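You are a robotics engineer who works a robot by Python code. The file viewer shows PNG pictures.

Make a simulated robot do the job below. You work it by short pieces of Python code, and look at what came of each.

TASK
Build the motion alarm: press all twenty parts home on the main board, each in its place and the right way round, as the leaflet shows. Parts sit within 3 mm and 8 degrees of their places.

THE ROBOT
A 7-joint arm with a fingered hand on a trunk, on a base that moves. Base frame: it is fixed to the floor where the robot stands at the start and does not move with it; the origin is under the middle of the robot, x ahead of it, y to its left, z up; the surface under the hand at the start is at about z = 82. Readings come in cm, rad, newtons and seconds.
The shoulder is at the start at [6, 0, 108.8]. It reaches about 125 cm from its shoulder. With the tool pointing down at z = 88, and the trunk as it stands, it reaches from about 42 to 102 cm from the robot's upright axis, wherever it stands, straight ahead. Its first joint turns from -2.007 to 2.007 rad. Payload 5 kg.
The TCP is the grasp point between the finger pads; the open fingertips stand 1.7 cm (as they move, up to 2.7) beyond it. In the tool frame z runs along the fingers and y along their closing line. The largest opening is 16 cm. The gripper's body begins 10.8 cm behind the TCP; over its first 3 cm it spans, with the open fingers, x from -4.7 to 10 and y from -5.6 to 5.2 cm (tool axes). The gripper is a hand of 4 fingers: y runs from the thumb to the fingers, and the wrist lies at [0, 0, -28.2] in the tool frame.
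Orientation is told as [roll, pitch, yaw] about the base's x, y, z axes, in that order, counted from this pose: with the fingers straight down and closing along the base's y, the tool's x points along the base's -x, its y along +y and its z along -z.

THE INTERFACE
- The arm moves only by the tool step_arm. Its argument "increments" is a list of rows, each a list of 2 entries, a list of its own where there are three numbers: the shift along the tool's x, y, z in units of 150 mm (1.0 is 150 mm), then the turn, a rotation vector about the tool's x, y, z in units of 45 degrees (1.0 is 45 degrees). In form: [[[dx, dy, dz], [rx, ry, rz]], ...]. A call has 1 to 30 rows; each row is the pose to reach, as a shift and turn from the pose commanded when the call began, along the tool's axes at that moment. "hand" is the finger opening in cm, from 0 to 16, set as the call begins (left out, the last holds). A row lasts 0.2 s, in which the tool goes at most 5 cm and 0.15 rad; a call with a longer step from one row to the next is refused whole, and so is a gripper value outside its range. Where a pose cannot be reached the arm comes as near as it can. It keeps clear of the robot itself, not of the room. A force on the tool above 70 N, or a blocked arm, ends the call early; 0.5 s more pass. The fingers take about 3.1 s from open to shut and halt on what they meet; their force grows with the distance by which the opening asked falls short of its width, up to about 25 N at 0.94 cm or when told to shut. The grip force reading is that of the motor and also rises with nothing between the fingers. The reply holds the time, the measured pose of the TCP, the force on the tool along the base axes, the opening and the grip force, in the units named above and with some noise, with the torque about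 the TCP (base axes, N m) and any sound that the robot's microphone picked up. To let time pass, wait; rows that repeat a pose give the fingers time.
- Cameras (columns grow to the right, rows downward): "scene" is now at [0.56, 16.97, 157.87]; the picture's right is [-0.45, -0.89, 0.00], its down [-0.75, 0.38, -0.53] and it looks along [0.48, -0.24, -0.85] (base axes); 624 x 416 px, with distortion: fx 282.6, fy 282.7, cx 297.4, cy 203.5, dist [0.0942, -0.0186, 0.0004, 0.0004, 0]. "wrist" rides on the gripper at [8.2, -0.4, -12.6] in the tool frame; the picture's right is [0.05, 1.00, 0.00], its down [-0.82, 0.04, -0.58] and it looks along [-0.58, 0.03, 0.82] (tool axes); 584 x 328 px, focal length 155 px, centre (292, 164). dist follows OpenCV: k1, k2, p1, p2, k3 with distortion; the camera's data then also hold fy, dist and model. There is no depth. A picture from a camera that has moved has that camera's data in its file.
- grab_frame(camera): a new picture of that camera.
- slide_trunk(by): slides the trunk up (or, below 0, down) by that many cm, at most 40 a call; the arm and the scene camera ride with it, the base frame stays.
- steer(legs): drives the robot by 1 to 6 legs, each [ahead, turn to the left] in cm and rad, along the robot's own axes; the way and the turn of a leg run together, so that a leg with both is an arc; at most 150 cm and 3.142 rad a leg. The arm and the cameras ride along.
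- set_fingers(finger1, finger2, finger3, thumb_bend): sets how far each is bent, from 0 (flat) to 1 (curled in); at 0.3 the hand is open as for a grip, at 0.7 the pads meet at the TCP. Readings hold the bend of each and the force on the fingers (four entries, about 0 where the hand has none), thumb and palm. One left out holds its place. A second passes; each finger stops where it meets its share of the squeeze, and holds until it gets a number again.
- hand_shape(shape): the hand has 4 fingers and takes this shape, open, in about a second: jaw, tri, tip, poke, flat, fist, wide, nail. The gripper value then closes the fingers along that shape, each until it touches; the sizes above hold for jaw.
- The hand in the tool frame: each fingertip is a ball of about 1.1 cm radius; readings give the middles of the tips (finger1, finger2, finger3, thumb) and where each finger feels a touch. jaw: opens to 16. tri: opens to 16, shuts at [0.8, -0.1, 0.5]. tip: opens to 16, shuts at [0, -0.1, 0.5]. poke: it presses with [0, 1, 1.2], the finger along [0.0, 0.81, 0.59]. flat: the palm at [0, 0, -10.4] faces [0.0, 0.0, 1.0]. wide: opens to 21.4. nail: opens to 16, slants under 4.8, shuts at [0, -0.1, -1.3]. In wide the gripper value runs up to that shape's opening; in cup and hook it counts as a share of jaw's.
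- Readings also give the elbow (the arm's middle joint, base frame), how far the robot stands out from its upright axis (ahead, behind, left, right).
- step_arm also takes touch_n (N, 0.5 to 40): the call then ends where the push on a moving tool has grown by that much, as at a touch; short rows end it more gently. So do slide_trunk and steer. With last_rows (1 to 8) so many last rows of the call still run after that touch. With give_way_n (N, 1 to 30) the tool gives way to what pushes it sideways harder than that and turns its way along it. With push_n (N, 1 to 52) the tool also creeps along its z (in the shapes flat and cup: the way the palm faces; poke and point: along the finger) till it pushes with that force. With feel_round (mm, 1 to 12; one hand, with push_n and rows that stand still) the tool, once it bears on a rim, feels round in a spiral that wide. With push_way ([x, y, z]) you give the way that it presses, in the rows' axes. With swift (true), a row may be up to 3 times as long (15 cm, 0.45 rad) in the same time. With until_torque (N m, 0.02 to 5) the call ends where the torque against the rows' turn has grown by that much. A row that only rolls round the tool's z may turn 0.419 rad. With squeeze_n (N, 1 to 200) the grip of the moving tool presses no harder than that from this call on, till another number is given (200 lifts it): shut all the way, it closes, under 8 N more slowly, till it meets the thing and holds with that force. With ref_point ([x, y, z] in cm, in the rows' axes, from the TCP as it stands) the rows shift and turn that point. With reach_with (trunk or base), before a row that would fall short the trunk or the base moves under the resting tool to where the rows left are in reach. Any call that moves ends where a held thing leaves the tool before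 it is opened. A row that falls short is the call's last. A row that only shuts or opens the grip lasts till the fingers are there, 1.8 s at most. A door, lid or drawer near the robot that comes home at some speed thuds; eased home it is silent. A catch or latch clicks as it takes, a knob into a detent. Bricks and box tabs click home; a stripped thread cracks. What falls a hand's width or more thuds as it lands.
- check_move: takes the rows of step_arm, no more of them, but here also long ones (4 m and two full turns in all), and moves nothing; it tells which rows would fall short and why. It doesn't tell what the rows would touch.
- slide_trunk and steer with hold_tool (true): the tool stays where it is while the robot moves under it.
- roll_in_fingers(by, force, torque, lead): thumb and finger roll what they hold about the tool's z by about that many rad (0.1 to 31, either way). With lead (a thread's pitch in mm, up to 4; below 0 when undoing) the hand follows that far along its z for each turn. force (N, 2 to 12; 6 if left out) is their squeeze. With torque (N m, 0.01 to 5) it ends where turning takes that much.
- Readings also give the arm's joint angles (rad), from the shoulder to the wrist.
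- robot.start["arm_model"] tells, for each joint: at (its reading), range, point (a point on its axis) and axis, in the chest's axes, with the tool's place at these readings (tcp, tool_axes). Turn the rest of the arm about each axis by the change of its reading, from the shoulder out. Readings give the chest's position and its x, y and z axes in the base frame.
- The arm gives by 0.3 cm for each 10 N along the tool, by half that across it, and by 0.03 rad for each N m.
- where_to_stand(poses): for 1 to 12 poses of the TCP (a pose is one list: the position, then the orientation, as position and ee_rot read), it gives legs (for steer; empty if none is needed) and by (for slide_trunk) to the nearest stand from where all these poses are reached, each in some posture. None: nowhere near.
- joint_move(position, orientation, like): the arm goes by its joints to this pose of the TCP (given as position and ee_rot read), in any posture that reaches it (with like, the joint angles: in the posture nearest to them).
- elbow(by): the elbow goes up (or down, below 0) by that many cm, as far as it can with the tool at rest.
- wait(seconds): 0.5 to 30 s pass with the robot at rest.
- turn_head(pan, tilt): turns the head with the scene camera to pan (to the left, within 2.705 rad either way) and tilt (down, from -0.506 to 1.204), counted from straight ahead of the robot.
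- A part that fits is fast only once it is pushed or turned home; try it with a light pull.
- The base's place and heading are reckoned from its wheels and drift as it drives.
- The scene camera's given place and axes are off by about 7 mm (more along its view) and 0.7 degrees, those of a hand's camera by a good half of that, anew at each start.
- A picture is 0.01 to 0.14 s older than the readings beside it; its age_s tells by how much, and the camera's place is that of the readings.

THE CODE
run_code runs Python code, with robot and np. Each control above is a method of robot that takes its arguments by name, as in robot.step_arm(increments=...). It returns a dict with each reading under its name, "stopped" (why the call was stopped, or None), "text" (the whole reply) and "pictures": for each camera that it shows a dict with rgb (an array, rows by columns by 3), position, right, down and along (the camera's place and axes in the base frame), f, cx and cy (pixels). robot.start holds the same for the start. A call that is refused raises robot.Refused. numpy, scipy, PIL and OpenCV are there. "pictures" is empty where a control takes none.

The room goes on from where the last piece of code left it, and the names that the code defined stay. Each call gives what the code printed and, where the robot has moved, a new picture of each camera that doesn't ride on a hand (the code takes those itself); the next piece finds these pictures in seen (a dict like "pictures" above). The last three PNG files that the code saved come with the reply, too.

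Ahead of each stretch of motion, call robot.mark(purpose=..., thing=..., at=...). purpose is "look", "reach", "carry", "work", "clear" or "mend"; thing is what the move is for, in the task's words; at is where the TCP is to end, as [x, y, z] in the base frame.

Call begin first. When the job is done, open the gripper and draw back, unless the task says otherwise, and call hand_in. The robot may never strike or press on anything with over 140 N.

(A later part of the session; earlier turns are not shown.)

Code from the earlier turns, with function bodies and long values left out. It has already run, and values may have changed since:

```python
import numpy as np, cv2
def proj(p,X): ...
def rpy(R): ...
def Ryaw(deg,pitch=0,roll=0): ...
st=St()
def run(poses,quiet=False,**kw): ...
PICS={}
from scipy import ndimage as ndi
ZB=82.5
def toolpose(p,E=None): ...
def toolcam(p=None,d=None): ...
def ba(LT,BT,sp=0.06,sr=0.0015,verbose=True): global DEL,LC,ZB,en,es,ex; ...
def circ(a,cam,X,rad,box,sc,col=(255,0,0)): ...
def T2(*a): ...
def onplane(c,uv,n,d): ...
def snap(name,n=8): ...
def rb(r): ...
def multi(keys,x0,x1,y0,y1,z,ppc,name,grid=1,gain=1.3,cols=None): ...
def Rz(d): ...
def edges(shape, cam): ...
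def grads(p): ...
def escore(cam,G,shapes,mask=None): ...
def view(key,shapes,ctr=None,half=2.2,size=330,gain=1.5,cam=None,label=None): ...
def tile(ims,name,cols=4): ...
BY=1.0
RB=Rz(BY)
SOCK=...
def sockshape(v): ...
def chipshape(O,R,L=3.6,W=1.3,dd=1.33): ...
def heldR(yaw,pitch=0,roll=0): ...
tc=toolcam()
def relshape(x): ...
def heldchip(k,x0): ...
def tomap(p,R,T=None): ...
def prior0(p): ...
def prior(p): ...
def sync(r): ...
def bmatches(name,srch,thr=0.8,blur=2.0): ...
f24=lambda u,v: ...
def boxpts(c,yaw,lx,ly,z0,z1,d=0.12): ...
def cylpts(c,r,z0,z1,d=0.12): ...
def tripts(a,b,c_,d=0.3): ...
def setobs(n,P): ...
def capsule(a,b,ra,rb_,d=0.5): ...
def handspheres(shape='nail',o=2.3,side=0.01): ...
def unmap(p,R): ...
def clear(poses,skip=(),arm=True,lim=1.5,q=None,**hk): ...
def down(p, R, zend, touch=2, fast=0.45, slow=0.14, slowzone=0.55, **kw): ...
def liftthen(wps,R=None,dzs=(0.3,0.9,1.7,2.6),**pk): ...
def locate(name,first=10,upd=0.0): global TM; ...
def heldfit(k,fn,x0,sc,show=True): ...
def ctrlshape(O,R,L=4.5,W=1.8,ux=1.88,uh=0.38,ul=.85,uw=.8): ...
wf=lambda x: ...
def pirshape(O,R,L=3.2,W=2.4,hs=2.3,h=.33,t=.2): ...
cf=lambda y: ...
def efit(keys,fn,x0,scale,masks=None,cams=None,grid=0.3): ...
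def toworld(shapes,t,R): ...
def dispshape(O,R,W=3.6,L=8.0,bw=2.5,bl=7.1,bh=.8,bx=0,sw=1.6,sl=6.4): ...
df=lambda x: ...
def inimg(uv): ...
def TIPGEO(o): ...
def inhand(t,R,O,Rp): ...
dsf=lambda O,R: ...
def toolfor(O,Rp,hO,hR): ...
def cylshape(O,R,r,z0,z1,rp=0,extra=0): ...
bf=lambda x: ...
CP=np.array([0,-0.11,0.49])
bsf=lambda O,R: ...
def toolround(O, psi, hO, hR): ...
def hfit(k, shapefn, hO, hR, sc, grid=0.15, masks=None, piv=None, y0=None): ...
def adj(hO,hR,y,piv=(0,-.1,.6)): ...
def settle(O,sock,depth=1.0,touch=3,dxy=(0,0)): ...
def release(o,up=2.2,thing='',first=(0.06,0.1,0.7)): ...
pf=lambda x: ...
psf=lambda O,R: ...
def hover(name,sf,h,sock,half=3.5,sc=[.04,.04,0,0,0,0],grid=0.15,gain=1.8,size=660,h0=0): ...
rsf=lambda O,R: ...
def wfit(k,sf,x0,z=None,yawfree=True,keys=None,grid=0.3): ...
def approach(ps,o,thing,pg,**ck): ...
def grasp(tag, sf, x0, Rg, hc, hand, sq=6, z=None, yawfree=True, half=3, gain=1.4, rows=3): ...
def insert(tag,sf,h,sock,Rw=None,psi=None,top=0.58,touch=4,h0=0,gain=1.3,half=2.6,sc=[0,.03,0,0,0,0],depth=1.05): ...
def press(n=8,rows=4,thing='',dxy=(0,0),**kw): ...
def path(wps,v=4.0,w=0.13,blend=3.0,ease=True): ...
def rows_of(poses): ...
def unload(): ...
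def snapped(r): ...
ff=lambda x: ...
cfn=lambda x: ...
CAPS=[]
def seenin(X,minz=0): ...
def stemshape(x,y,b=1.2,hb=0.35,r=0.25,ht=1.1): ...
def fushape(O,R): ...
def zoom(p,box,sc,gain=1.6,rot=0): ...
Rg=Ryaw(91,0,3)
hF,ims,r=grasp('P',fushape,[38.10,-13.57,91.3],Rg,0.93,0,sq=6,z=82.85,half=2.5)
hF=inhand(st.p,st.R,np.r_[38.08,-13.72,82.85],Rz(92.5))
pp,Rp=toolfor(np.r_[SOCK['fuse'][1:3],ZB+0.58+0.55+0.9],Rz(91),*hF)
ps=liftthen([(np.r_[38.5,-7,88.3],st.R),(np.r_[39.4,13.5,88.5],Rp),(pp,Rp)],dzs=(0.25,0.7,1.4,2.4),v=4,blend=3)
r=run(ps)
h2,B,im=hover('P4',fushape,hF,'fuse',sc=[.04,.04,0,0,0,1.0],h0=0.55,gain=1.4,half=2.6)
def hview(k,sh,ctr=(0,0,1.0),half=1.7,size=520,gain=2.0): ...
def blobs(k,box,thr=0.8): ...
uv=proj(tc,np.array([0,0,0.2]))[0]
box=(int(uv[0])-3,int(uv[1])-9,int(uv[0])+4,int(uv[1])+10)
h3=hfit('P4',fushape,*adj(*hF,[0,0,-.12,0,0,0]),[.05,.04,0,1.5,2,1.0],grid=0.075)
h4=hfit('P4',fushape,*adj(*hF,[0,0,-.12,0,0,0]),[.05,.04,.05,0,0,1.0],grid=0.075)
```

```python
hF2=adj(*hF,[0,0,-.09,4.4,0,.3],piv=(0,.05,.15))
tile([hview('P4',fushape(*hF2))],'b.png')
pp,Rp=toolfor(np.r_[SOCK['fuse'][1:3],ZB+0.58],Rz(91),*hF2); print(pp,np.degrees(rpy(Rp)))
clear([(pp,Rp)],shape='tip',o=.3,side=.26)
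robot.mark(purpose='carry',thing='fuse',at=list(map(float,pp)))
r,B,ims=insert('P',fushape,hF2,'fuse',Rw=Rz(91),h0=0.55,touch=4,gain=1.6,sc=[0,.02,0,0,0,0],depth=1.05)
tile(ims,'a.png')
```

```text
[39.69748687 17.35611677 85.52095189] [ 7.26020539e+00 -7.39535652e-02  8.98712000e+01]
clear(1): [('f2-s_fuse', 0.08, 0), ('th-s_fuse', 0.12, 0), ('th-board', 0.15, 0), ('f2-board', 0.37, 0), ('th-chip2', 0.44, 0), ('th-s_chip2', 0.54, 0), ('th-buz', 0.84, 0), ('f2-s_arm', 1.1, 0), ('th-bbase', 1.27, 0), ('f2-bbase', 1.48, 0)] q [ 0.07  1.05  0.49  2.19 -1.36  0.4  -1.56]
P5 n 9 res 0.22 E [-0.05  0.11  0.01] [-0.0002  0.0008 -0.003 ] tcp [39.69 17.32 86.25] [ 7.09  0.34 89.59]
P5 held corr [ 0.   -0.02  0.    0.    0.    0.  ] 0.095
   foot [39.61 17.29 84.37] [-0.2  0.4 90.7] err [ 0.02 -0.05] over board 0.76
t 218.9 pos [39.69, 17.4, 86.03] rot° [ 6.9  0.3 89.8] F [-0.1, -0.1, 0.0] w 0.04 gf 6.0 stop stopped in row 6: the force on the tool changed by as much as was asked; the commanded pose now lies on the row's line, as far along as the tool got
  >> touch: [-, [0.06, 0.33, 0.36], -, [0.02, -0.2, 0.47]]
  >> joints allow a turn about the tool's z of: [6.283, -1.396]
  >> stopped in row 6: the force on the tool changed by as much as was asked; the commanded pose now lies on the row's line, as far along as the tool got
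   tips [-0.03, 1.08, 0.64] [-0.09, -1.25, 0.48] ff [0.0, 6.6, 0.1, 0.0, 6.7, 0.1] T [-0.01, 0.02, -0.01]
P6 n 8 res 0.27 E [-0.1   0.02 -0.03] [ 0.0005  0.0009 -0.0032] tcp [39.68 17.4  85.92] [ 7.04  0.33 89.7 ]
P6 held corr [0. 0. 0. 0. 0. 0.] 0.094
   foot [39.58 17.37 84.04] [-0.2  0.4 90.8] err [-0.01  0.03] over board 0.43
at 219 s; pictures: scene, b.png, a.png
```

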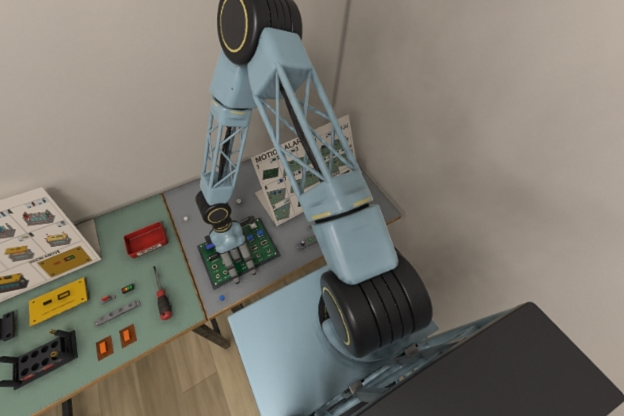

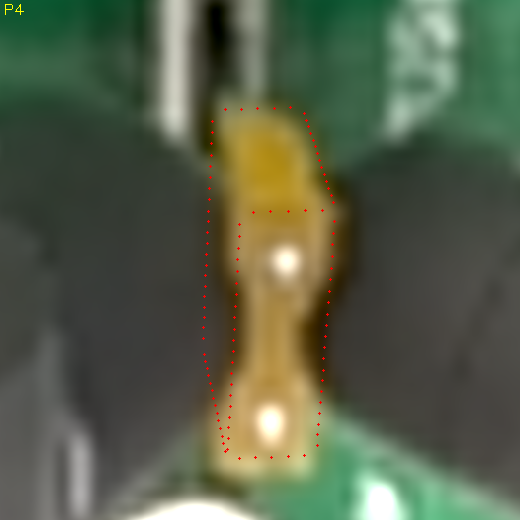

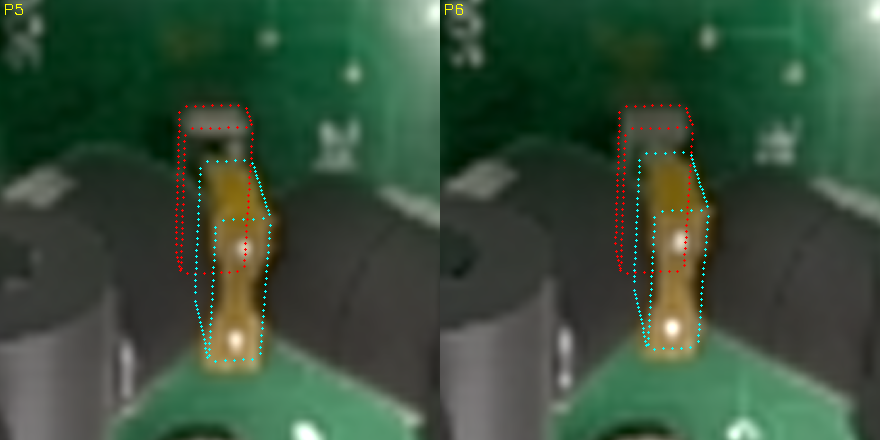

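```python
def wview(k,sf,h,sock,dz=0.8,half=1.4,size=520,gain=3,extra=(),plain=False):
    t,R=toolpose(PICS[k]); sh=[] if plain else sockshape(SOCK[sock])+toworld(sf(*h),t,R)+list(extra)
    return view(k,sh,ctr=np.r_[SOCK[sock][1:3],ZB+dz],size=size,half=half,gain=gain)
def fub(O,R): return [('box',O,R,1.84,0.58,0,1.28),('box',O,R,1.4,0.15,-.55,0)]
tile([wview(k,fub,hF2,'fuse',plain=pl) for pl in(True,False) for k in('P4','P5','P6')],'a.png',3)
sl=[('rect',np.r_[SOCK['fuse'][1:3],ZB],RB,0.4,1.6,0.58)]
tile([view(k,sockshape(SOCK['fuse']),size=380,half=1.5,gain=1.2) for k in('B1','J1','J4','K4','K5','O4','F1','D5')],'b.png',4)
```

```text
at 219 s; pictures: a.png, b.png
```

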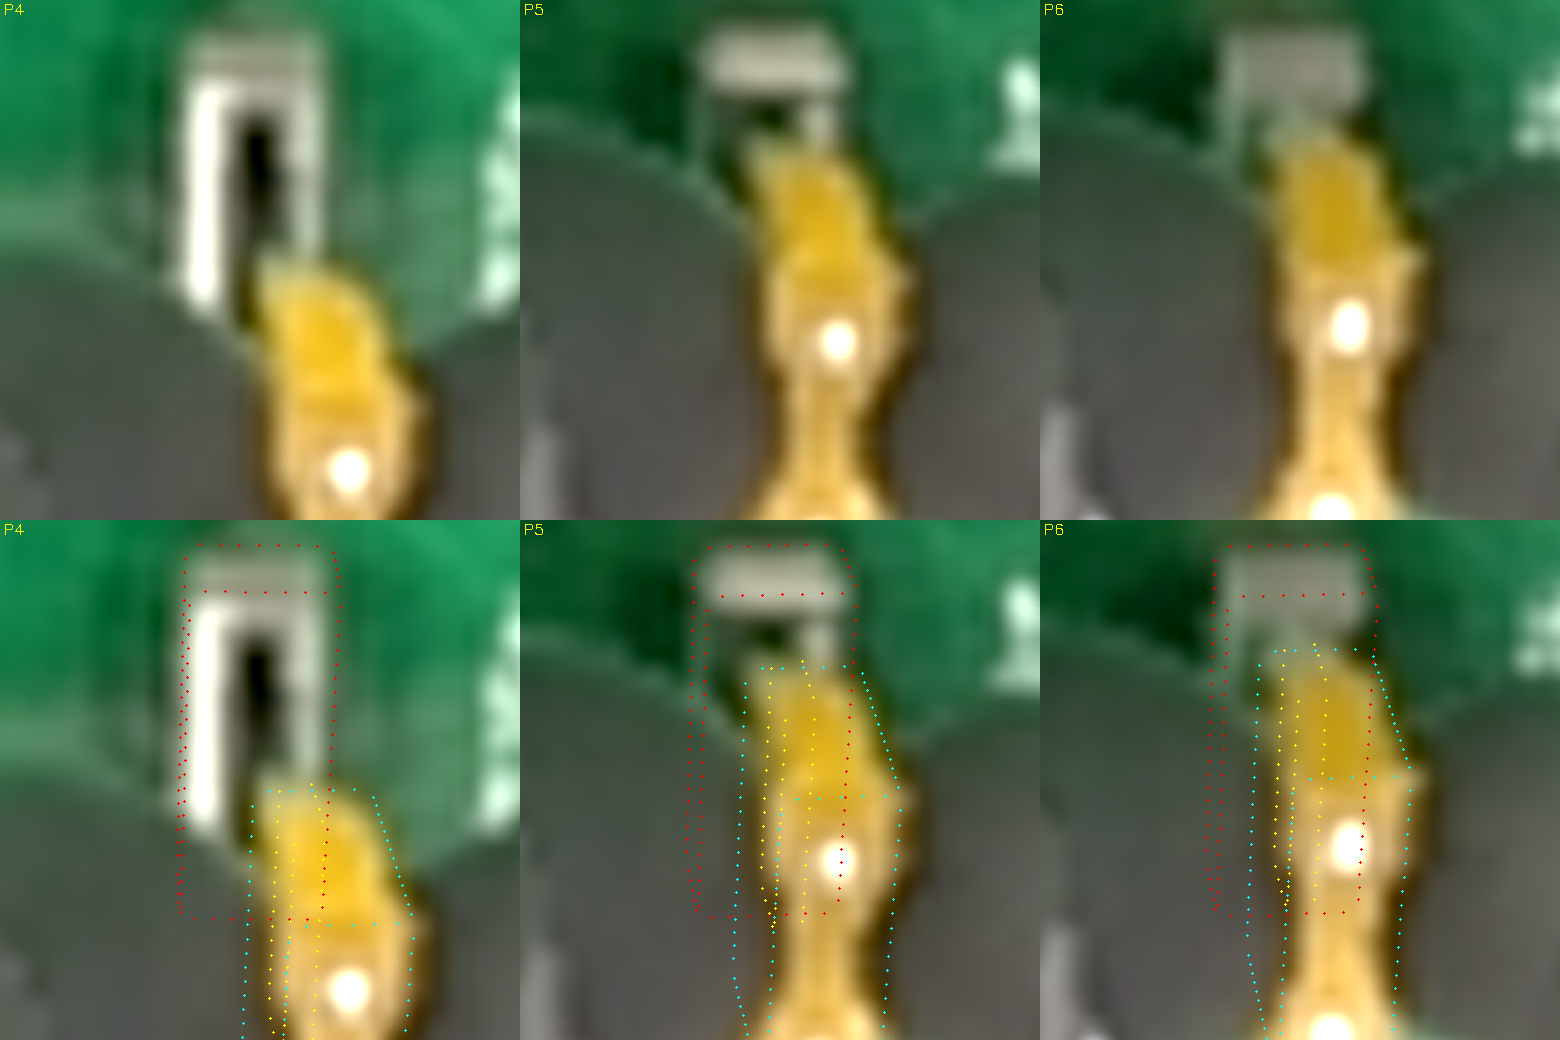

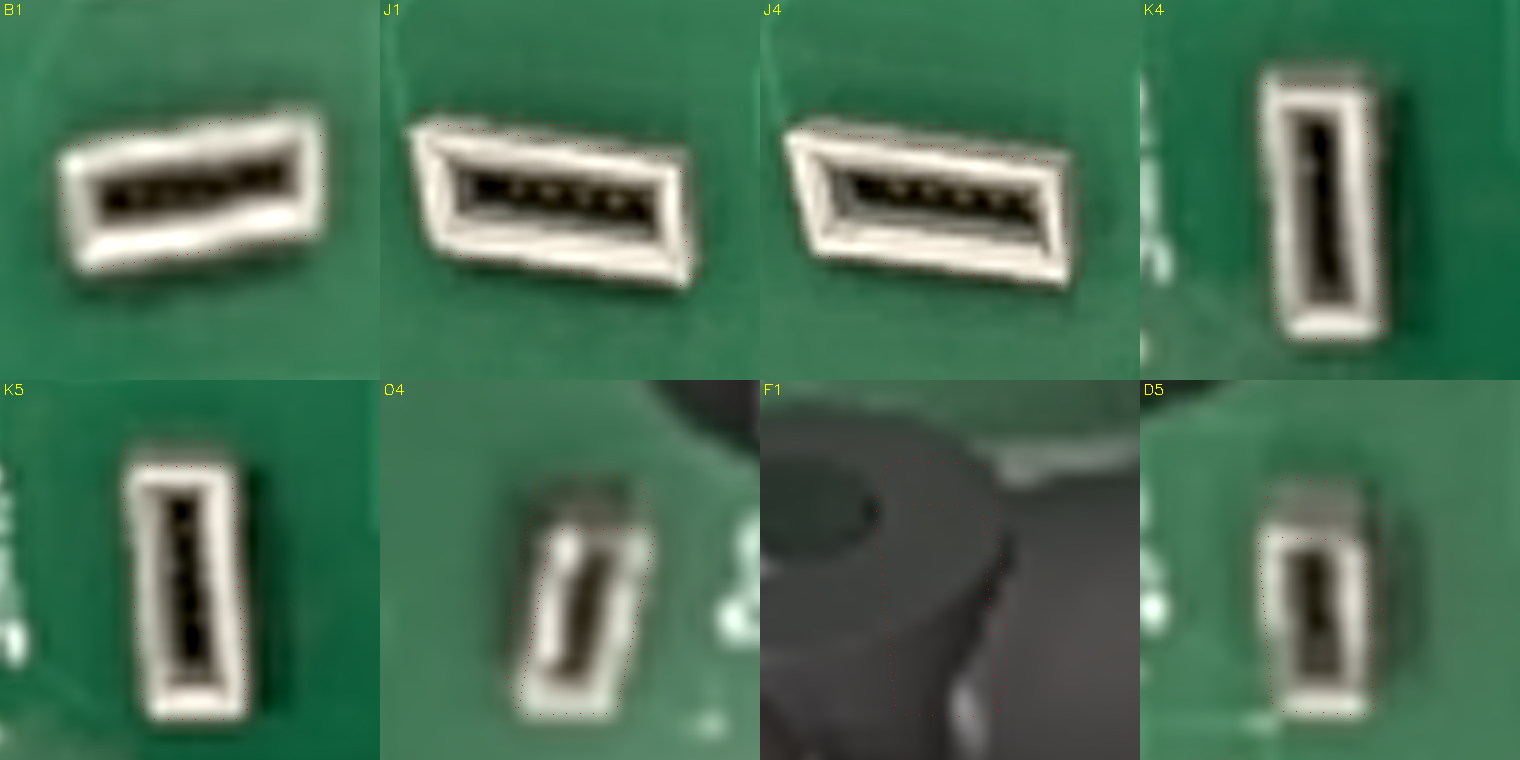

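```python
r=press(8,rows=5,thing='fuse')
h2,B,im=hover('P7',fushape,hF2,'fuse',sc=[0,.02,0,0,0,0],grid=0,h0=0,gain=1.8,half=2.2,size=520)
tile([im,wview('P7',fub,hF2,'fuse',plain=True)],'a.png')
```

```text
t 220.1 pos [39.67, 17.32, 85.69] rot° [ 6.8  0.2 89.6] F [1.2, -1.0, 9.2] w 0.0 gf 5.7 stop None
  >> mean force: [0.69, -0.8, 5.42]
  >> touch: [-, [-0.01, 0.3, 0.53], -, [-0.18, -0.77, 1.16]]
  >> joints allow a turn about the tool's z of: [6.283, -1.396]
   tips [0.02, 1.18, 0.71] [-0.09, -1.25, 0.48] ff [0.1, 7.6, 0.0, 0.0, 16.3, 0.1] T [0.01, -0.12, 0.02]
P7 n 9 res 0.25 E [-0.05  0.09  0.03] [-0.0014  0.0001 -0.0018] tcp [39.76 17.41 85.6 ] [ 6.79  0.35 89.62]
P7 held corr [0.   0.04 0.   0.   0.   0.  ] 0.085
   foot [39.63 17.38 84.27] [-0.5  0.4 90.7] err [0.04 0.05] over board 0.66
at 220 s; pictures: scene, a.png
```

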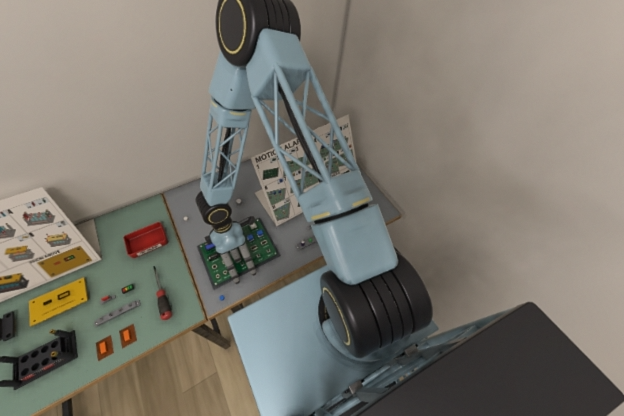

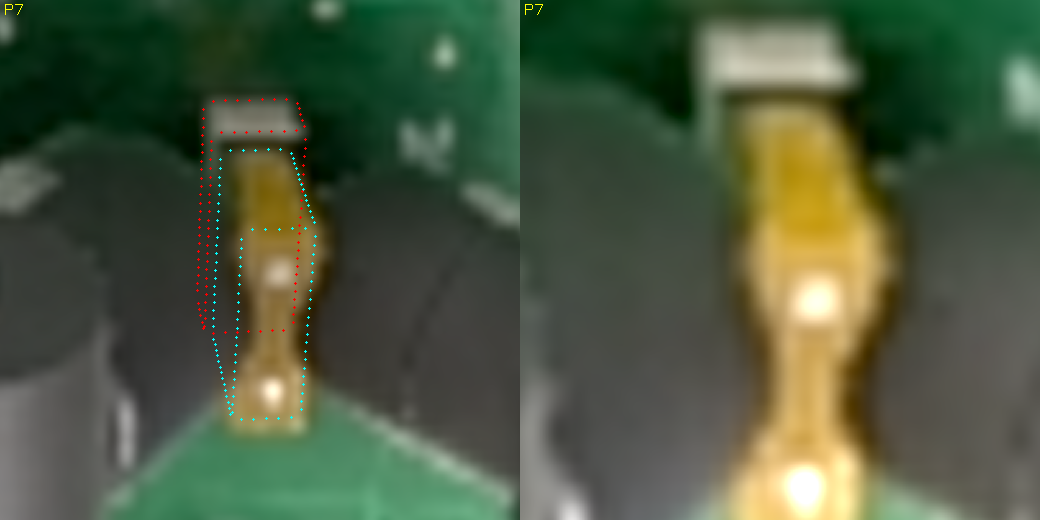

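```python
unload(); R=st.R.copy(); G_=np.array([0,-.09,1.25])
pt=np.r_[SOCK['fuse'][1:3],85.55]-R@G_; print(st.p,pt)
robot.mark(purpose='work',thing='fuse',at=list(map(float,pt-[0,0,.15])))
p0=st.p.copy()
r=run([(p0+[0,0,.2],R),(p0+[0,0,.27],R),(np.r_[(p0[:2]+pt[:2])/2,p0[2]+.9],R),(pt+[0,0,.35],R)],hand=1.1)
p=snap('P8'); t,R_=locate('P8'); x,s,sh=wfit('P8',fushape,[39.6,17.35,91],ZB+.66); print(x,s)
tile([view('P8',sh+sockshape(SOCK['fuse']),size=520,half=2.2,gain=1.8),wview('P8',fub,hF2,'fuse',plain=True)],'a.png')
```

```text
[39.7623355  17.41047161 85.32145357] [39.6458306  17.34624755 86.80185009]
t 221.4 pos [39.62, 17.33, 87.23] rot° [ 7.   0.2 89.7] F [0.1, -0.3, 0.1] w 1.25 gf 0.0 stop None
  >> joints allow a turn about the tool's z of: [6.283, -1.396]
P8 n 10 res 0.33 E [-0.08  0.11 -0.05] [-0.0022  0.0001 -0.002 ] tcp [39.63 17.43 87.06] [ 6.98  0.37 89.66]
[39.60738737 17.3313142  89.85562893] 0.09116818713035192
at 221 s; pictures: scene, a.png
```

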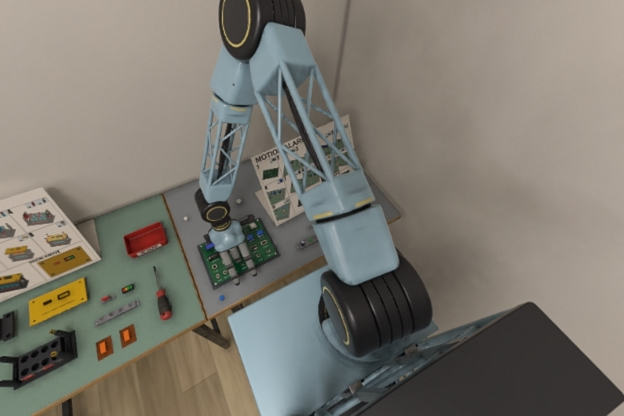

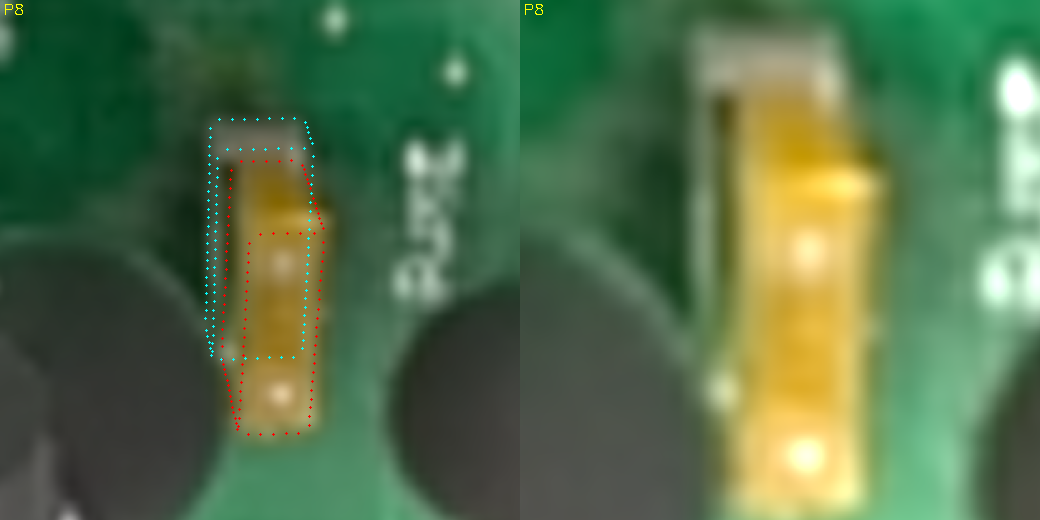

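```python
st.p,st.R=toolpose(PICS['P8']); R=st.R.copy()
def toppress(xy,ztop,thing,n=10,rows=7,G_=(0,-.09,1.25),**kw):
    R=st.R.copy(); pt=np.r_[xy,ztop]-R@np.array(G_); p=np.r_[pt[:2],st.p[2]]
    robot.mark(purpose='work',thing=thing,at=list(map(float,pt-[0,0,.15])))
    r=run([(p,R)]*rows,push_n=n,push_way=list(R.T@[0,0,-1.]),**kw); rb(r); return r
r=toppress(SOCK['fuse'][1:3],85.55,'fuse',10,9,hand=0,squeeze_n=10)
p=snap('P9'); locate('P9')
tile([view('P9',sockshape(SOCK['fuse']),size=520,half=2.6,gain=1.8)],'a.png')
```

```text
t 223.7 pos [39.69, 17.36, 86.58] rot° [ 7.   0.2 89.7] F [0.1, 0.3, 10.1] w 0.03 gf 5.1 stop None
  >> mean force: [-0.24, -0.24, 7.95]
  >> touch: [-, [0.04, 0.26, 1.15], -, [-0.01, -0.31, 1.13]]
  >> joints allow a turn about the tool's z of: [6.283, -1.396]
  >> heard: snap
   tips [-0.11, 0.64, 0.67] [0.0, -0.95, 0.27] ff [0.0, 9.3, 0.0, 0.1, 6.9, 0.0] T [0.02, 0.03, -0.01]
P9 n 10 res 0.39 E [-0.08  0.07  0.1 ] [-0.0018 -0.0002 -0.0015] tcp [39.66 17.38 86.62] [ 7.02  0.32 89.66]
at 224 s; pictures: scene, a.png
```

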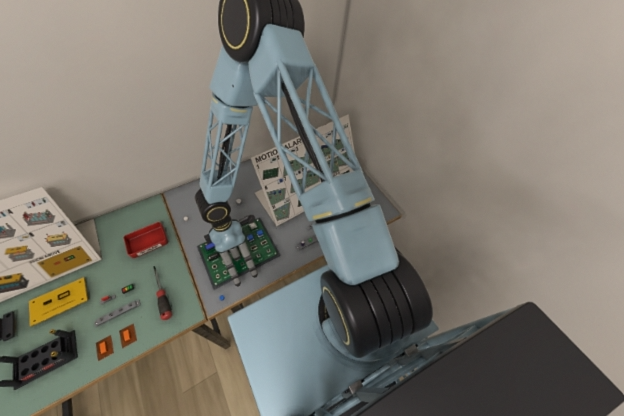

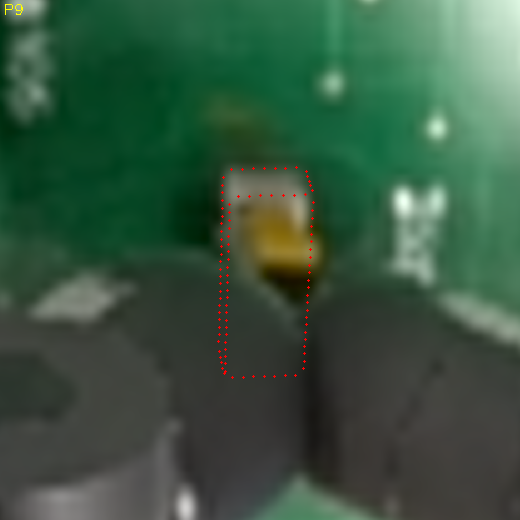

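```python
setobs('fuse',boxpts(SOCK['fuse'][1:3],BY,.58,1.84,ZB+.5,85.45))
ims=[]
for i,ks in ((0,['P1','P2','C4','B1','N7','P5']),(1,['P1','P2','C4','N7','P3','W1'])):
    c=CAPS[i]; ks=[k for k in ks if k in [b for a,b,_ in seenin([c[0],c[1],84])]]
    fn=lambda x:[('cyl',np.array([x[0],x[1],0]),np.eye(3),x[2],x[3],x[4])]
    x,s=efit(ks,fn,[c[0],c[1],.66,82.85,85.4],[.05,.05,.03,.05,.05],grid=0.15); print(i,np.round(x,3),s)
    ims+=[view(k,fn(x),ctr=[x[0],x[1],84.1],half=2.2,size=300) for k in (ks*2)[:5]]; CAPS[i]=x
tile(ims,'a.png',5)
```

```text
0 [32.729 -6.519  0.643 82.836 85.383] 0.1453603561716162
1 [ 32.863 -16.434   0.607  82.905  85.225] 0.15515948688416142
at 224 s; pictures: a.png
```

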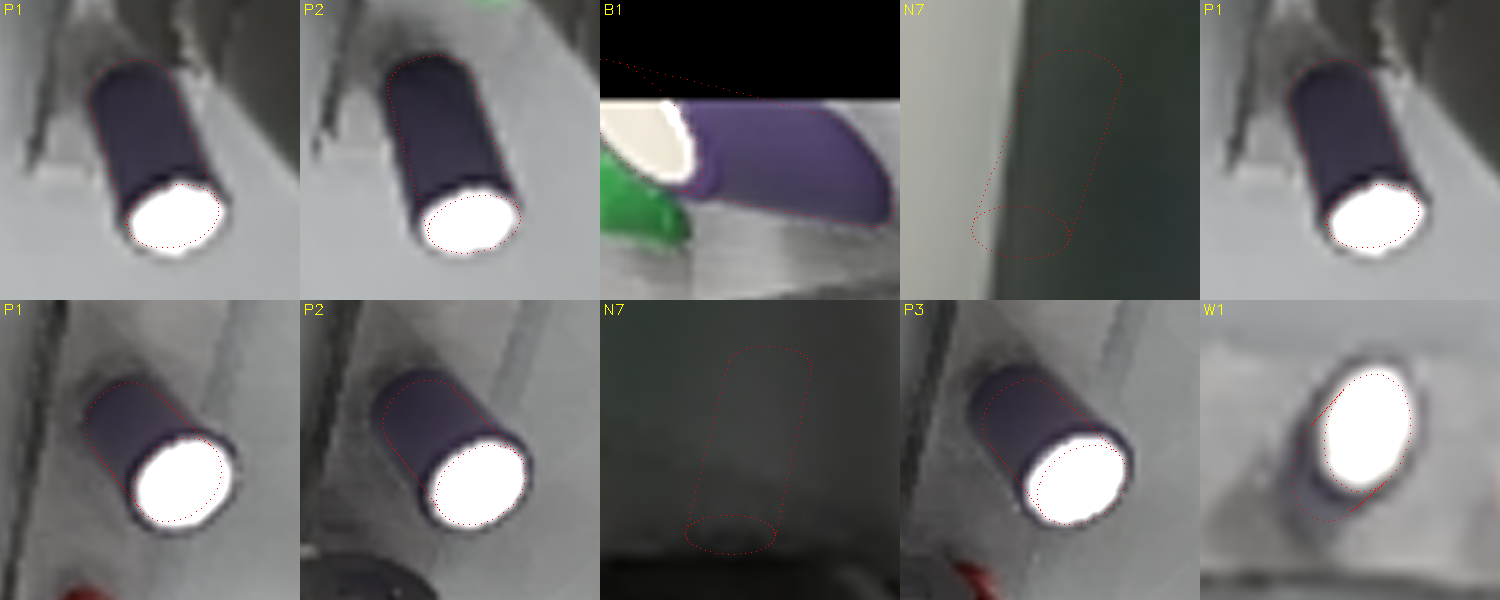

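```python
fn=lambda x:cylshape(np.array([x[0],x[1],82.85]),np.eye(3),x[2],0,x[3],extra=x[4])
for i in(1,0):
    x,s=efit(['P1','P2'],fn,[*CAPS[i][:2],.70,2.5,.6],[.05,.05,.02,.04,.02],grid=0.15); print(np.round(x,3),s); CAPS[i]=x
def capshape(O,R): return cylshape(O,R,0.70,0,2.5,extra=0.6)
Rg=Ryaw(90,0,4); pg=np.r_[CAPS[0][:2],84.25]-Rg@CP
unload()
ps=liftthen([(np.r_[38.3,12,88.6],st.R),(np.r_[33.3,-2.5,88.4],Rg),(pg+[0,0,2.75],Rg)],dzs=(0.4,1.1),v=4,blend=3)
q=clear(ps,shape='tip',o=2.0); clear([(pg,Rg)],shape='tip',o=2.6,q=q)
robot.mark(purpose='reach',thing='capacitor',at=list(map(float,pg)))
r=run(ps[:2],quiet=True) if False else None
r=run(ps,hand=2.7)
p=snap('Q1'); locate('Q1'); x,s,sh=wfit('Q1',capshape,[*CAPS[0][:2],0],82.85,False); print(x,s)
tile([view('Q1',sh,ctr=[x[0],x[1],84.2],size=500,half=3)],'a.png')
```

```text
[ 32.833 -16.404   0.636   2.356   0.629] 0.23289740186713118
[32.706 -6.432  0.669  2.449  0.629] 0.257555561639084
clear(10): [('th-chip2', 0.62, 0), ('f2-fuse', 0.72, 0), ('th-buz', 0.79, 0), ('th-s_chip2', 0.9, 0), ('th-cap0', 0.97, 9), ('th-fuse', 0.99, 0), ('f2-cap0', 1.11, 9), ('th-board', 1.14, 0), ('f2-s_arm', 1.28, 0), ('f2-s_fuse', 1.46, 0), ('th-s_fuse', 1.49, 0)] q [ 0.49  0.95  0.31  2.46 -2.12  0.32 -1.29]
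clear(1): [('th-cap0', 0.59, 0), ('th-strip', 0.61, 0), ('f2-cap0', 0.7, 0), ('f2-strip', 0.78, 0), ('th-table', 0.96, 0), ('f2-table', 1.18, 0)] q [ 0.52  1.03  0.33  2.43 -2.18  0.37 -1.26]
t 226.2 pos [32.66, -6.6, 87.59] rot° [ 4.1 -0.3 89.9] F [0.0, -0.7, -0.4] w 2.78 gf 0.1 stop None
  >> joints allow a turn about the tool's z of: [4.887, -2.443]
Q1 n 8 res 0.16 E [-0.1   0.02  0.06] [ 0.0009  0.0001 -0.001 ] tcp [32.67 -6.62 87.59] [ 4.1  -0.23 89.92]
[32.67293044 -6.51929254  0.        ] 0.20848851667088142
at 226 s; pictures: scene, a.png
```

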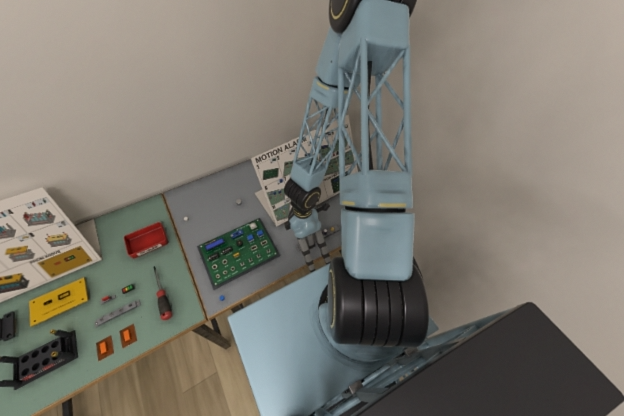

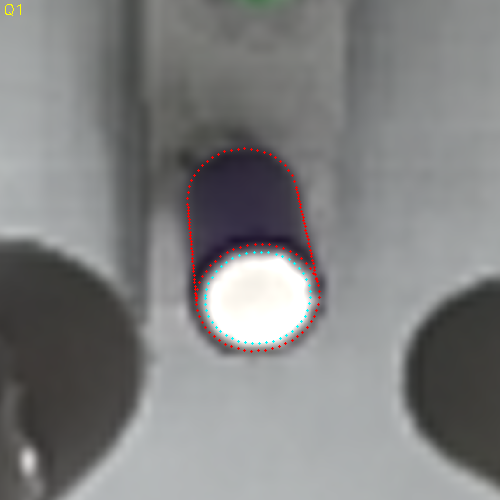

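```python
hC,ims,r=grasp('Q',capshape,x,Rg,1.4,0.2,sq=6,z=82.85,yawfree=False,half=2.5)
tile(ims,'a.png')
```

```text
t 227.2 pos [32.52, -6.27, 84.67] rot° [ 3.8  0.1 89.9] F [-0.4, 0.2, 0.1] w 2.78 gf 0.1 stop None
  >> joints allow a turn about the tool's z of: [4.887, -2.443]
   err [ 0.06 -0.16  0.14] 0.171
t 228.3 pos [32.63, -6.53, 84.81] rot° [ 3.8  0.1 89.7] F [0.1, -0.8, 0.6] w 1.4 gf 5.9 stop None
  >> mean force: [-0.12, 0.16, 0.37]
  >> touch: [-, [0.03, 0.77, 0.47], -, [-0.1, -0.78, 0.46]]
  >> joints allow a turn about the tool's z of: [5.061, -2.443]
   tips [-0.01, 1.77, 0.56] [-0.03, -1.98, 0.45] ff [0.0, 0.8, 0.1, 0.1, 0.7, 0.0] T [0.05, 0.02, 0.0]
   part [32.74 -6.52  0.  ] in hand [-0.06 -0.1   1.96] 0.171
at 228 s; pictures: scene, a.png
```

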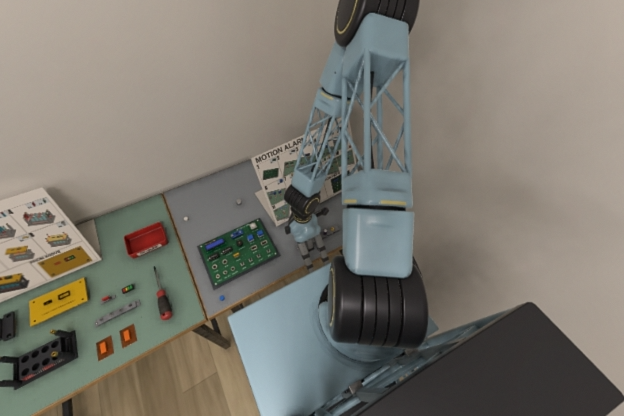

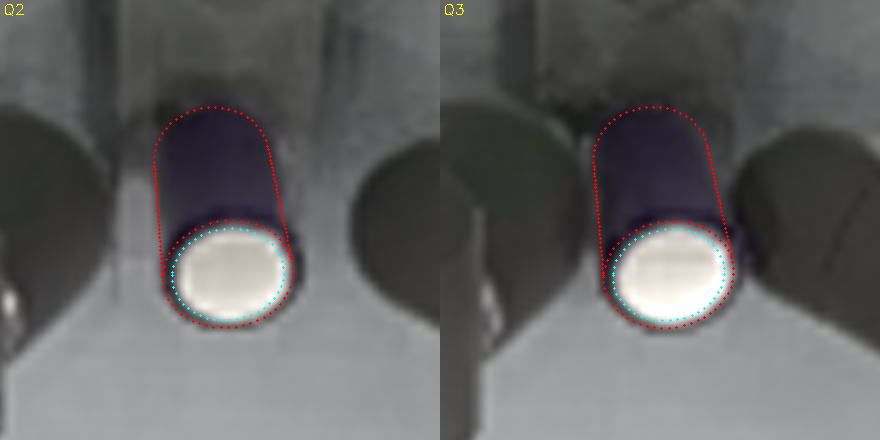

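```python
fn=lambda x:cylshape(np.array([x[0],x[1],82.85]),np.eye(3),x[2],0,x[3],extra=x[4])
x,s=efit(['Q2','Q3'],fn,[32.72,-6.52,.75,2.55,.62],[.03,.03,.02,.04,.02],grid=0); print(np.round(x,3),s)
setobs('cap0',None)
pp,Rp=toolround(np.r_[SOCK['cap1'][1:3],ZB+0.56+0.5+0.9],90,*hC)
ps=liftthen([(np.r_[34.5,0,88.8],st.R),(np.r_[39.0,22.5,89.0],Rp),(pp,Rp)],dzs=(0.04,0.25,0.75,1.6,2.6),v=4,blend=3)
clear(ps,shape='tip',o=1.4,side=.26)
robot.mark(purpose='carry',thing='capacitor',at=list(map(float,pp-[0,0,1.4])))
r=run(ps); rb(r)
h2,B,im=hover('Q4',capshape,hC,'cap1',sc=[.04,.04,0,1.5,1.5,0],h0=0.5,gain=1.8,half=2.6); tile([im],'a.png')
tile([hview('Q3',capshape(*hC),ctr=(0,0,.7),half=2),hview('Q4',capshape(*hC),ctr=(0,0,.7),half=2),hview('Q4',capshape(*h2),ctr=(0,0,.7),half=2)],'b.png')
```

```text
[32.726 -6.496  0.629  2.48   0.617] 0.1906357516568091
clear(15): [('th-strip', 0.46, 0), ('f2-strip', 0.47, 0), ('th-table', 1.11, 0), ('f2-table', 1.24, 0)] q [-0.05  1.04  0.57  2.16 -1.4   0.47 -1.38]
t 231.9 pos [39.08, 25.85, 87.6] rot° [ 3.8  0.1 90.3] F [0.4, 0.4, -0.7] w 1.47 gf 5.9 stop None
  >> touch: [-, [0.06, 0.79, 0.59], -, [-0.12, -0.79, 0.41]]
  >> joints allow a turn about the tool's z of: [6.283, -1.571]
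   tips [-0.03, 1.57, 0.52] [0.02, -1.85, 0.28] ff [0.1, 4.3, 0.0, 0.1, 4.4, 0.0] T [0.0, 0.02, 0.04]
Q4 n 8 res 0.12 E [-0.07  0.16 -0.01] [-0.0003 -0.0003 -0.0017] tcp [39.06 25.9  87.52] [3.720e+00 4.000e-02 9.034e+01]
Q4 held corr [-0.07 -0.01  0.   -0.38  0.53  0.  ] 0.158
   foot [39.03 26.02 85.06] [-0.5  0.3  0.6] err [-0.41  0.25] over board 1.44
at 232 s; pictures: scene, a.png, b.png
```

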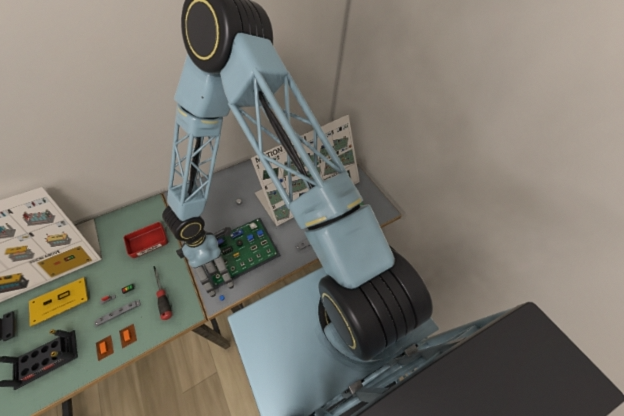

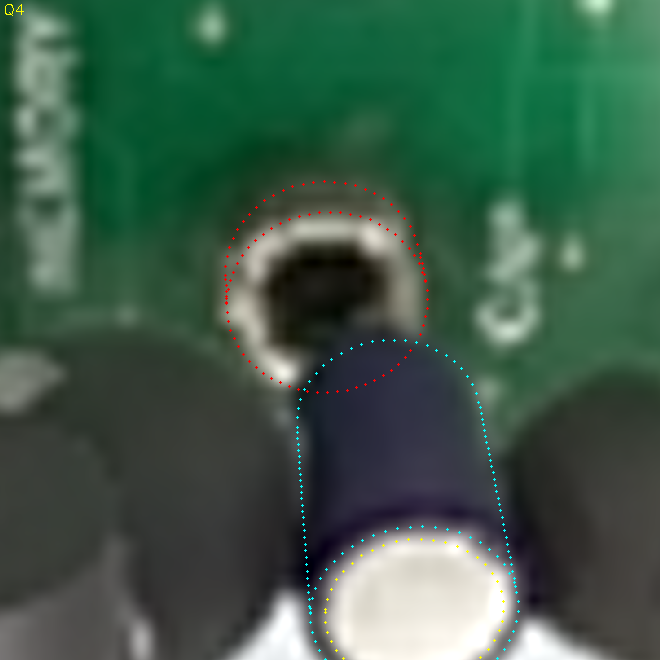

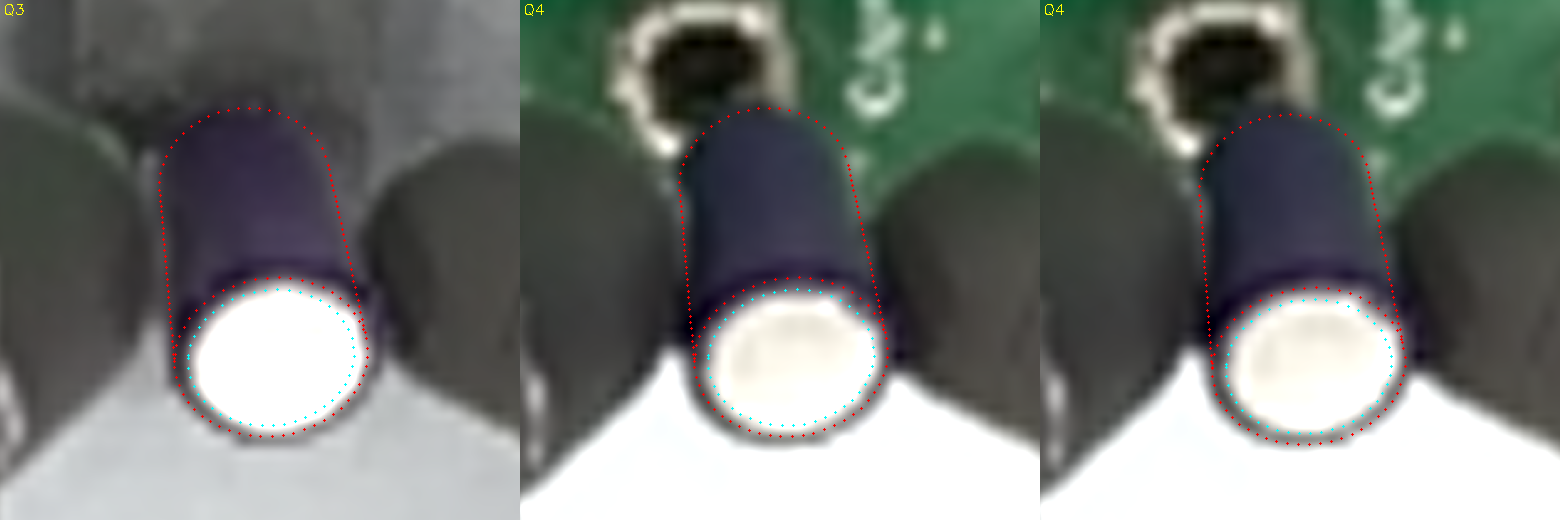

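```python
def capshape(O,R): return cylshape(O,R,0.75,0,2.5,extra=0.6)
hC2=adj(*hC,[0,0,-.05,0,0,0])
r,B,ims=insert('Q',capshape,hC2,'cap1',psi=90,top=0.56,h0=0.5,touch=4,gain=1.6,sc=[0,.02,0,0,0,0],depth=1.05)
tile(ims,'a.png')
```

```text
Q5 n 9 res 0.33 E [0.04 0.18 0.14] [ 0.0011  0.0012 -0.0039] tcp [39.46 25.7  86.86] [ 3.91 -0.11 89.7 ]
Q5 held corr [ 0.   -0.02  0.    0.    0.    0.  ] 0.153
   foot [39.45 25.76 84.44] [ 0.2  0.1 -0.1] err [0.01 0.  ] over board 0.83
t 235.1 pos [39.42, 25.68, 86.11] rot° [ 4.   0.4 89.8] F [-0.4, 1.0, 1.5] w 1.48 gf 5.4 stop stopped in row 8: the force on the tool changed by as much as was asked; the commanded pose now lies on the row's line, as far along as the tool got
  >> touch: [-, [-0.05, 0.73, 0.54], -, [-0.11, -0.83, 0.47]]
  >> joints allow a turn about the tool's z of: [6.283, -1.571]
  >> heard: snap
  >> stopped in row 8: the force on the tool changed by as much as was asked; the commanded pose now lies on the row's line, as far along as the tool got
   tips [-0.03, 1.57, 0.52] [0.02, -1.85, 0.28] ff [0.1, 5.0, 0.1, 0.0, 4.7, 0.1] T [-0.01, 0.06, -0.03]
Q6 n 5 res 0.26 E [-0.05  0.08  0.04] [ 0.0002  0.0006 -0.0013] tcp [39.45 25.72 85.98] [ 4.04  0.39 89.8 ]
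Q6 held corr [0.   0.06 0.   0.   0.   0.  ] 0.14
   foot [39.36 25.77 83.58] [-0.3  0.3 -0. ] err [-0.08  0.01] over board -0.04
at 235 s; pictures: scene, a.png
```

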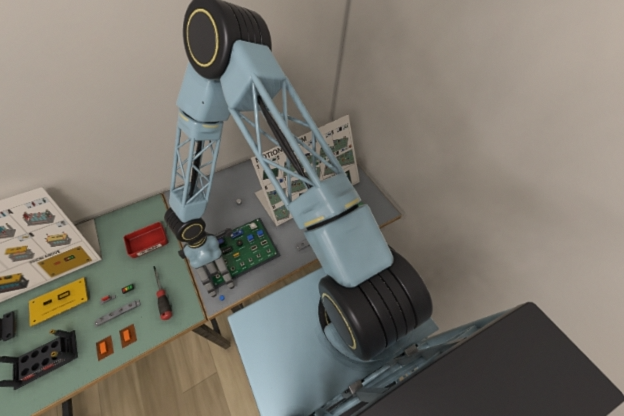

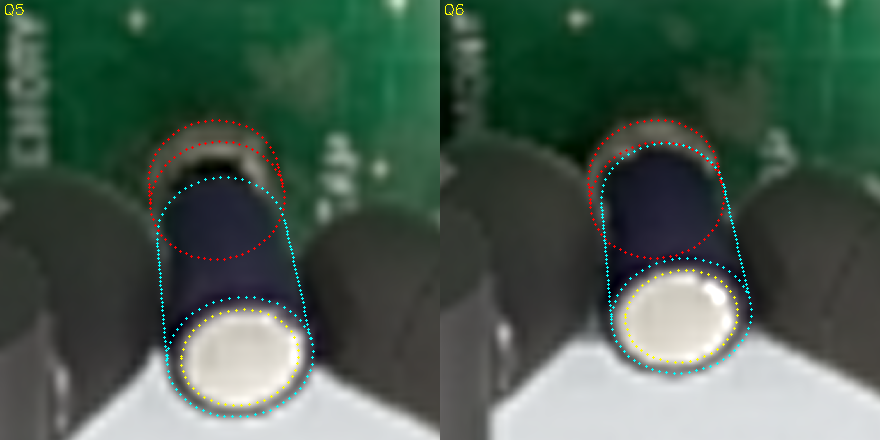

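```python
setobs('capA',cylpts(SOCK['cap1'][1:3],.75,ZB+.5,86.6))
def leave(wps,first=(0.06,0.1,0.7,1.6),**pk): return liftthen(wps,dzs=first,**pk)
unload()
Rg=Ryaw(90,0,4); c=(32.86,-16.46); pg=np.r_[c,84.25]-Rg@CP
ps=leave([(np.r_[39.3,21.5,88.9],st.R),(np.r_[33.6,-11.5,88.4],Rg),(pg+[0,0,2.75],Rg)],v=4.2,blend=3)
q=clear(ps,shape='tip',o=2.5); clear([(pg,Rg)],shape='tip',o=2.5,q=q)
```

```text
clear(16): [('th-chip1', 0.04, 0), ('th-s_chip1', 0.35, 0), ('f2-capA', 0.51, 1), ('f2-s_ledR', 0.52, 0), ('th-capA', 0.54, 2), ('th-board', 0.63, 0), ('f2-board', 0.85, 0), ('th-s_cap1', 0.91, 0), ('f2-s_cap1', 0.97, 0), ('th-cap1', 1.14, 15), ('f2-cap1', 1.29, 15)] q [ 0.59  0.91  0.17  2.39 -2.08  0.19 -1.54]
clear(1): [('th-cap1', 0.55, 0), ('th-strip', 0.56, 0), ('f2-cap1', 0.64, 0), ('f2-strip', 0.76, 0), ('th-table', 0.96, 0), ('f2-table', 1.18, 0), ('th-holder', 1.36, 0)] q [ 0.65  0.99  0.22  2.36 -2.13  0.26 -1.51]
at 235 s; pictures: none, as the robot has not moved
```

```python
ps=leave([(np.r_[39.3,21.5,88.9],st.R),(np.r_[33.6,-11.5,88.4],Rg),(pg+[0,0,2.75],Rg)],first=(0.12,0.35,0.95,1.8),v=4.2,blend=3)
robot.mark(purpose='reach',thing='capacitor',at=list(map(float,pg)))
r=run(ps,hand=2.4)
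p=snap('R1'); locate('R1'); x,s,sh=wfit('R1',capshape,[*c,0],82.85,False); print(x,s)
tile([view('R1',sh,ctr=[x[0],x[1],84.2],size=500,half=3)],'a.png')
```

```text
t 238.7 pos [32.59, -16.39, 87.41] rot° [ 3.8 -0.3 89.9] F [-0.5, -0.1, 0.7] w 2.57 gf 0.0 stop None
  >> joints allow a turn about the tool's z of: [5.236, -2.269]
R1 n 6 res 0.11 E [-0.11 -0.03 -0.  ] [0.0009 0.0002 0.0004] tcp [ 32.61 -16.51  87.26] [ 3.84 -0.37 90.09]
[ 32.90110748 -16.47189397   0.        ] 0.18250857137287224
at 239 s; pictures: scene, a.png
```

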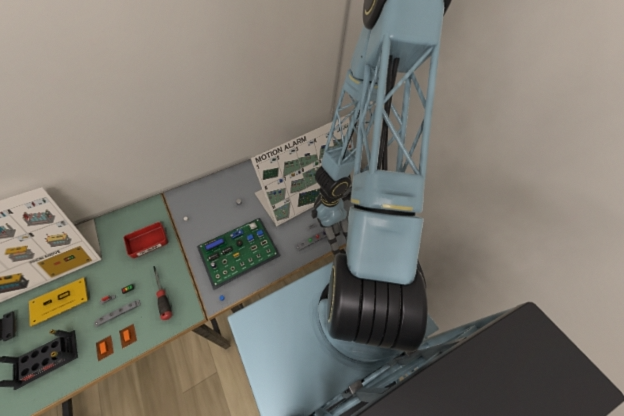

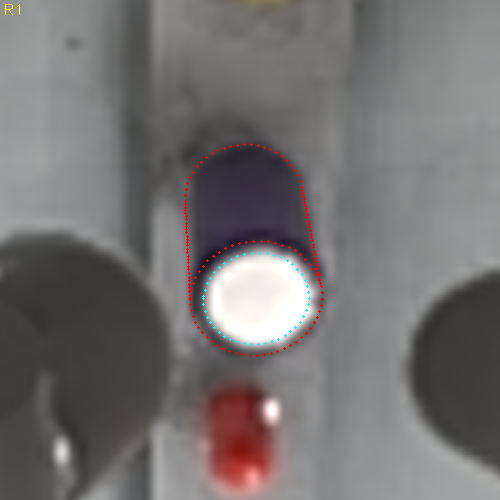

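```python
hD,ims,r=grasp('R',capshape,x,Rg,1.4,0.25,sq=6,z=82.85,yawfree=False,half=2.5)
def holds(r): return min(r['finger forces'][1],r['finger forces'][4])>0.4
if holds(r) and abs(hD[0][0])<0.2:
    setobs('cap1',None)
    pp,Rp=toolround(np.r_[SOCK['cap2'][1:3],ZB+0.56+0.5+0.9],90,*hD)
    ps=liftthen([(np.r_[34.3,-9,88.8],st.R),(np.r_[39.2,18.5,89.2],Rp),(pp,Rp)],dzs=(0.04,0.25,0.75,1.6,2.6),v=4.2,blend=2.5)
    clear(ps,shape='tip',o=1.4,side=.26)
    print([np.round(p-[0,0,2.5],1) for p,_ in ps[-5:]])
    robot.mark(purpose='carry',thing='capacitor',at=list(map(float,pp-[0,0,1.4])))
    r=run(ps); rb(r)
    h2,B,im=hover('R4',capshape,hD,'cap2',sc=[.04,.04,0,1.5,1.5,0],h0=0.5,gain=1.8,half=2.6,size=440); ims.append(im)
    tile([hview('R3',capshape(*hD),ctr=(0,0,.7),half=2),hview('R4',capshape(*hD),ctr=(0,0,.7),half=2),hview('R4',capshape(*h2),ctr=(0,0,.7),half=2)],'b.png')
tile(ims,'a.png')
```

```text
t 239.9 pos [32.91, -16.44, 84.97] rot° [ 4.2  0.3 90.1] F [0.2, 0.3, 0.4] w 2.57 gf 0.1 stop None
  >> joints allow a turn about the tool's z of: [5.236, -2.269]
   err [-0.13  0.07 -0.16] 0.165
t 240.9 pos [32.9, -16.5, 84.92] rot° [ 4.2  0.3 90.1] F [-0.4, -0.6, 0.1] w 1.31 gf 6.0 stop None
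  >> mean force: [-0.13, -0.27, 0.28]
  >> touch: [-, [-0.01, 0.8, 0.56], -, [-0.06, -0.76, 0.51]]
  >> joints allow a turn about the tool's z of: [5.236, -2.269]
   tips [-0.04, 1.71, 0.61] [0.0, -1.88, 0.45] ff [0.0, 1.5, 0.0, 0.1, 1.8, 0.1] T [0.01, 0.01, 0.0]
   part [ 32.92 -16.52   0.  ] in hand [-0.04 -0.02  1.99] 0.159
clear(16): [('f2-strip', 0.48, 0), ('th-strip', 0.53, 0), ('th-table', 1.13, 0), ('f2-table', 1.28, 0)] q [-0.01  1.01  0.52  2.2  -1.41  0.42 -1.41]
[array([37.6,  9.6, 86.6]), array([38.3, 13.6, 86.6]), array([39. , 17.6, 86.6]), array([39.5, 20.7, 85.7]), array([39.6, 21.9, 85.1])]
t 244.6 pos [39.36, 21.92, 87.32] rot° [ 4.1  0.2 90. ] F [-0.6, -0.2, 1.2] w 1.36 gf 5.7 stop None
  >> touch: [-, [0.0, 0.73, 0.41], -, [-0.03, -0.91, 0.42]]
  >> joints allow a turn about the tool's z of: [6.283, -1.571]
   tips [0.01, 1.62, 0.57] [0.0, -1.88, 0.45] ff [0.0, 4.6, 0.1, 0.1, 4.5, 0.0] T [-0.02, -0.01, 0.01]
R4 n 6 res 0.29 E [-0.06  0.15  0.14] [-0.0009 -0.0007  0.0011] tcp [39.36 22.07 87.42] [ 4.    0.18 90.09]
R4 held corr [-0.03 -0.14  0.   -0.08  0.92  0.  ] 0.162
   foot [39.38 22.1  84.92] [-0.8 -0.   0.1] err [-0.12  0.12] over board 1.31
at 245 s; pictures: scene, b.png, a.png
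```

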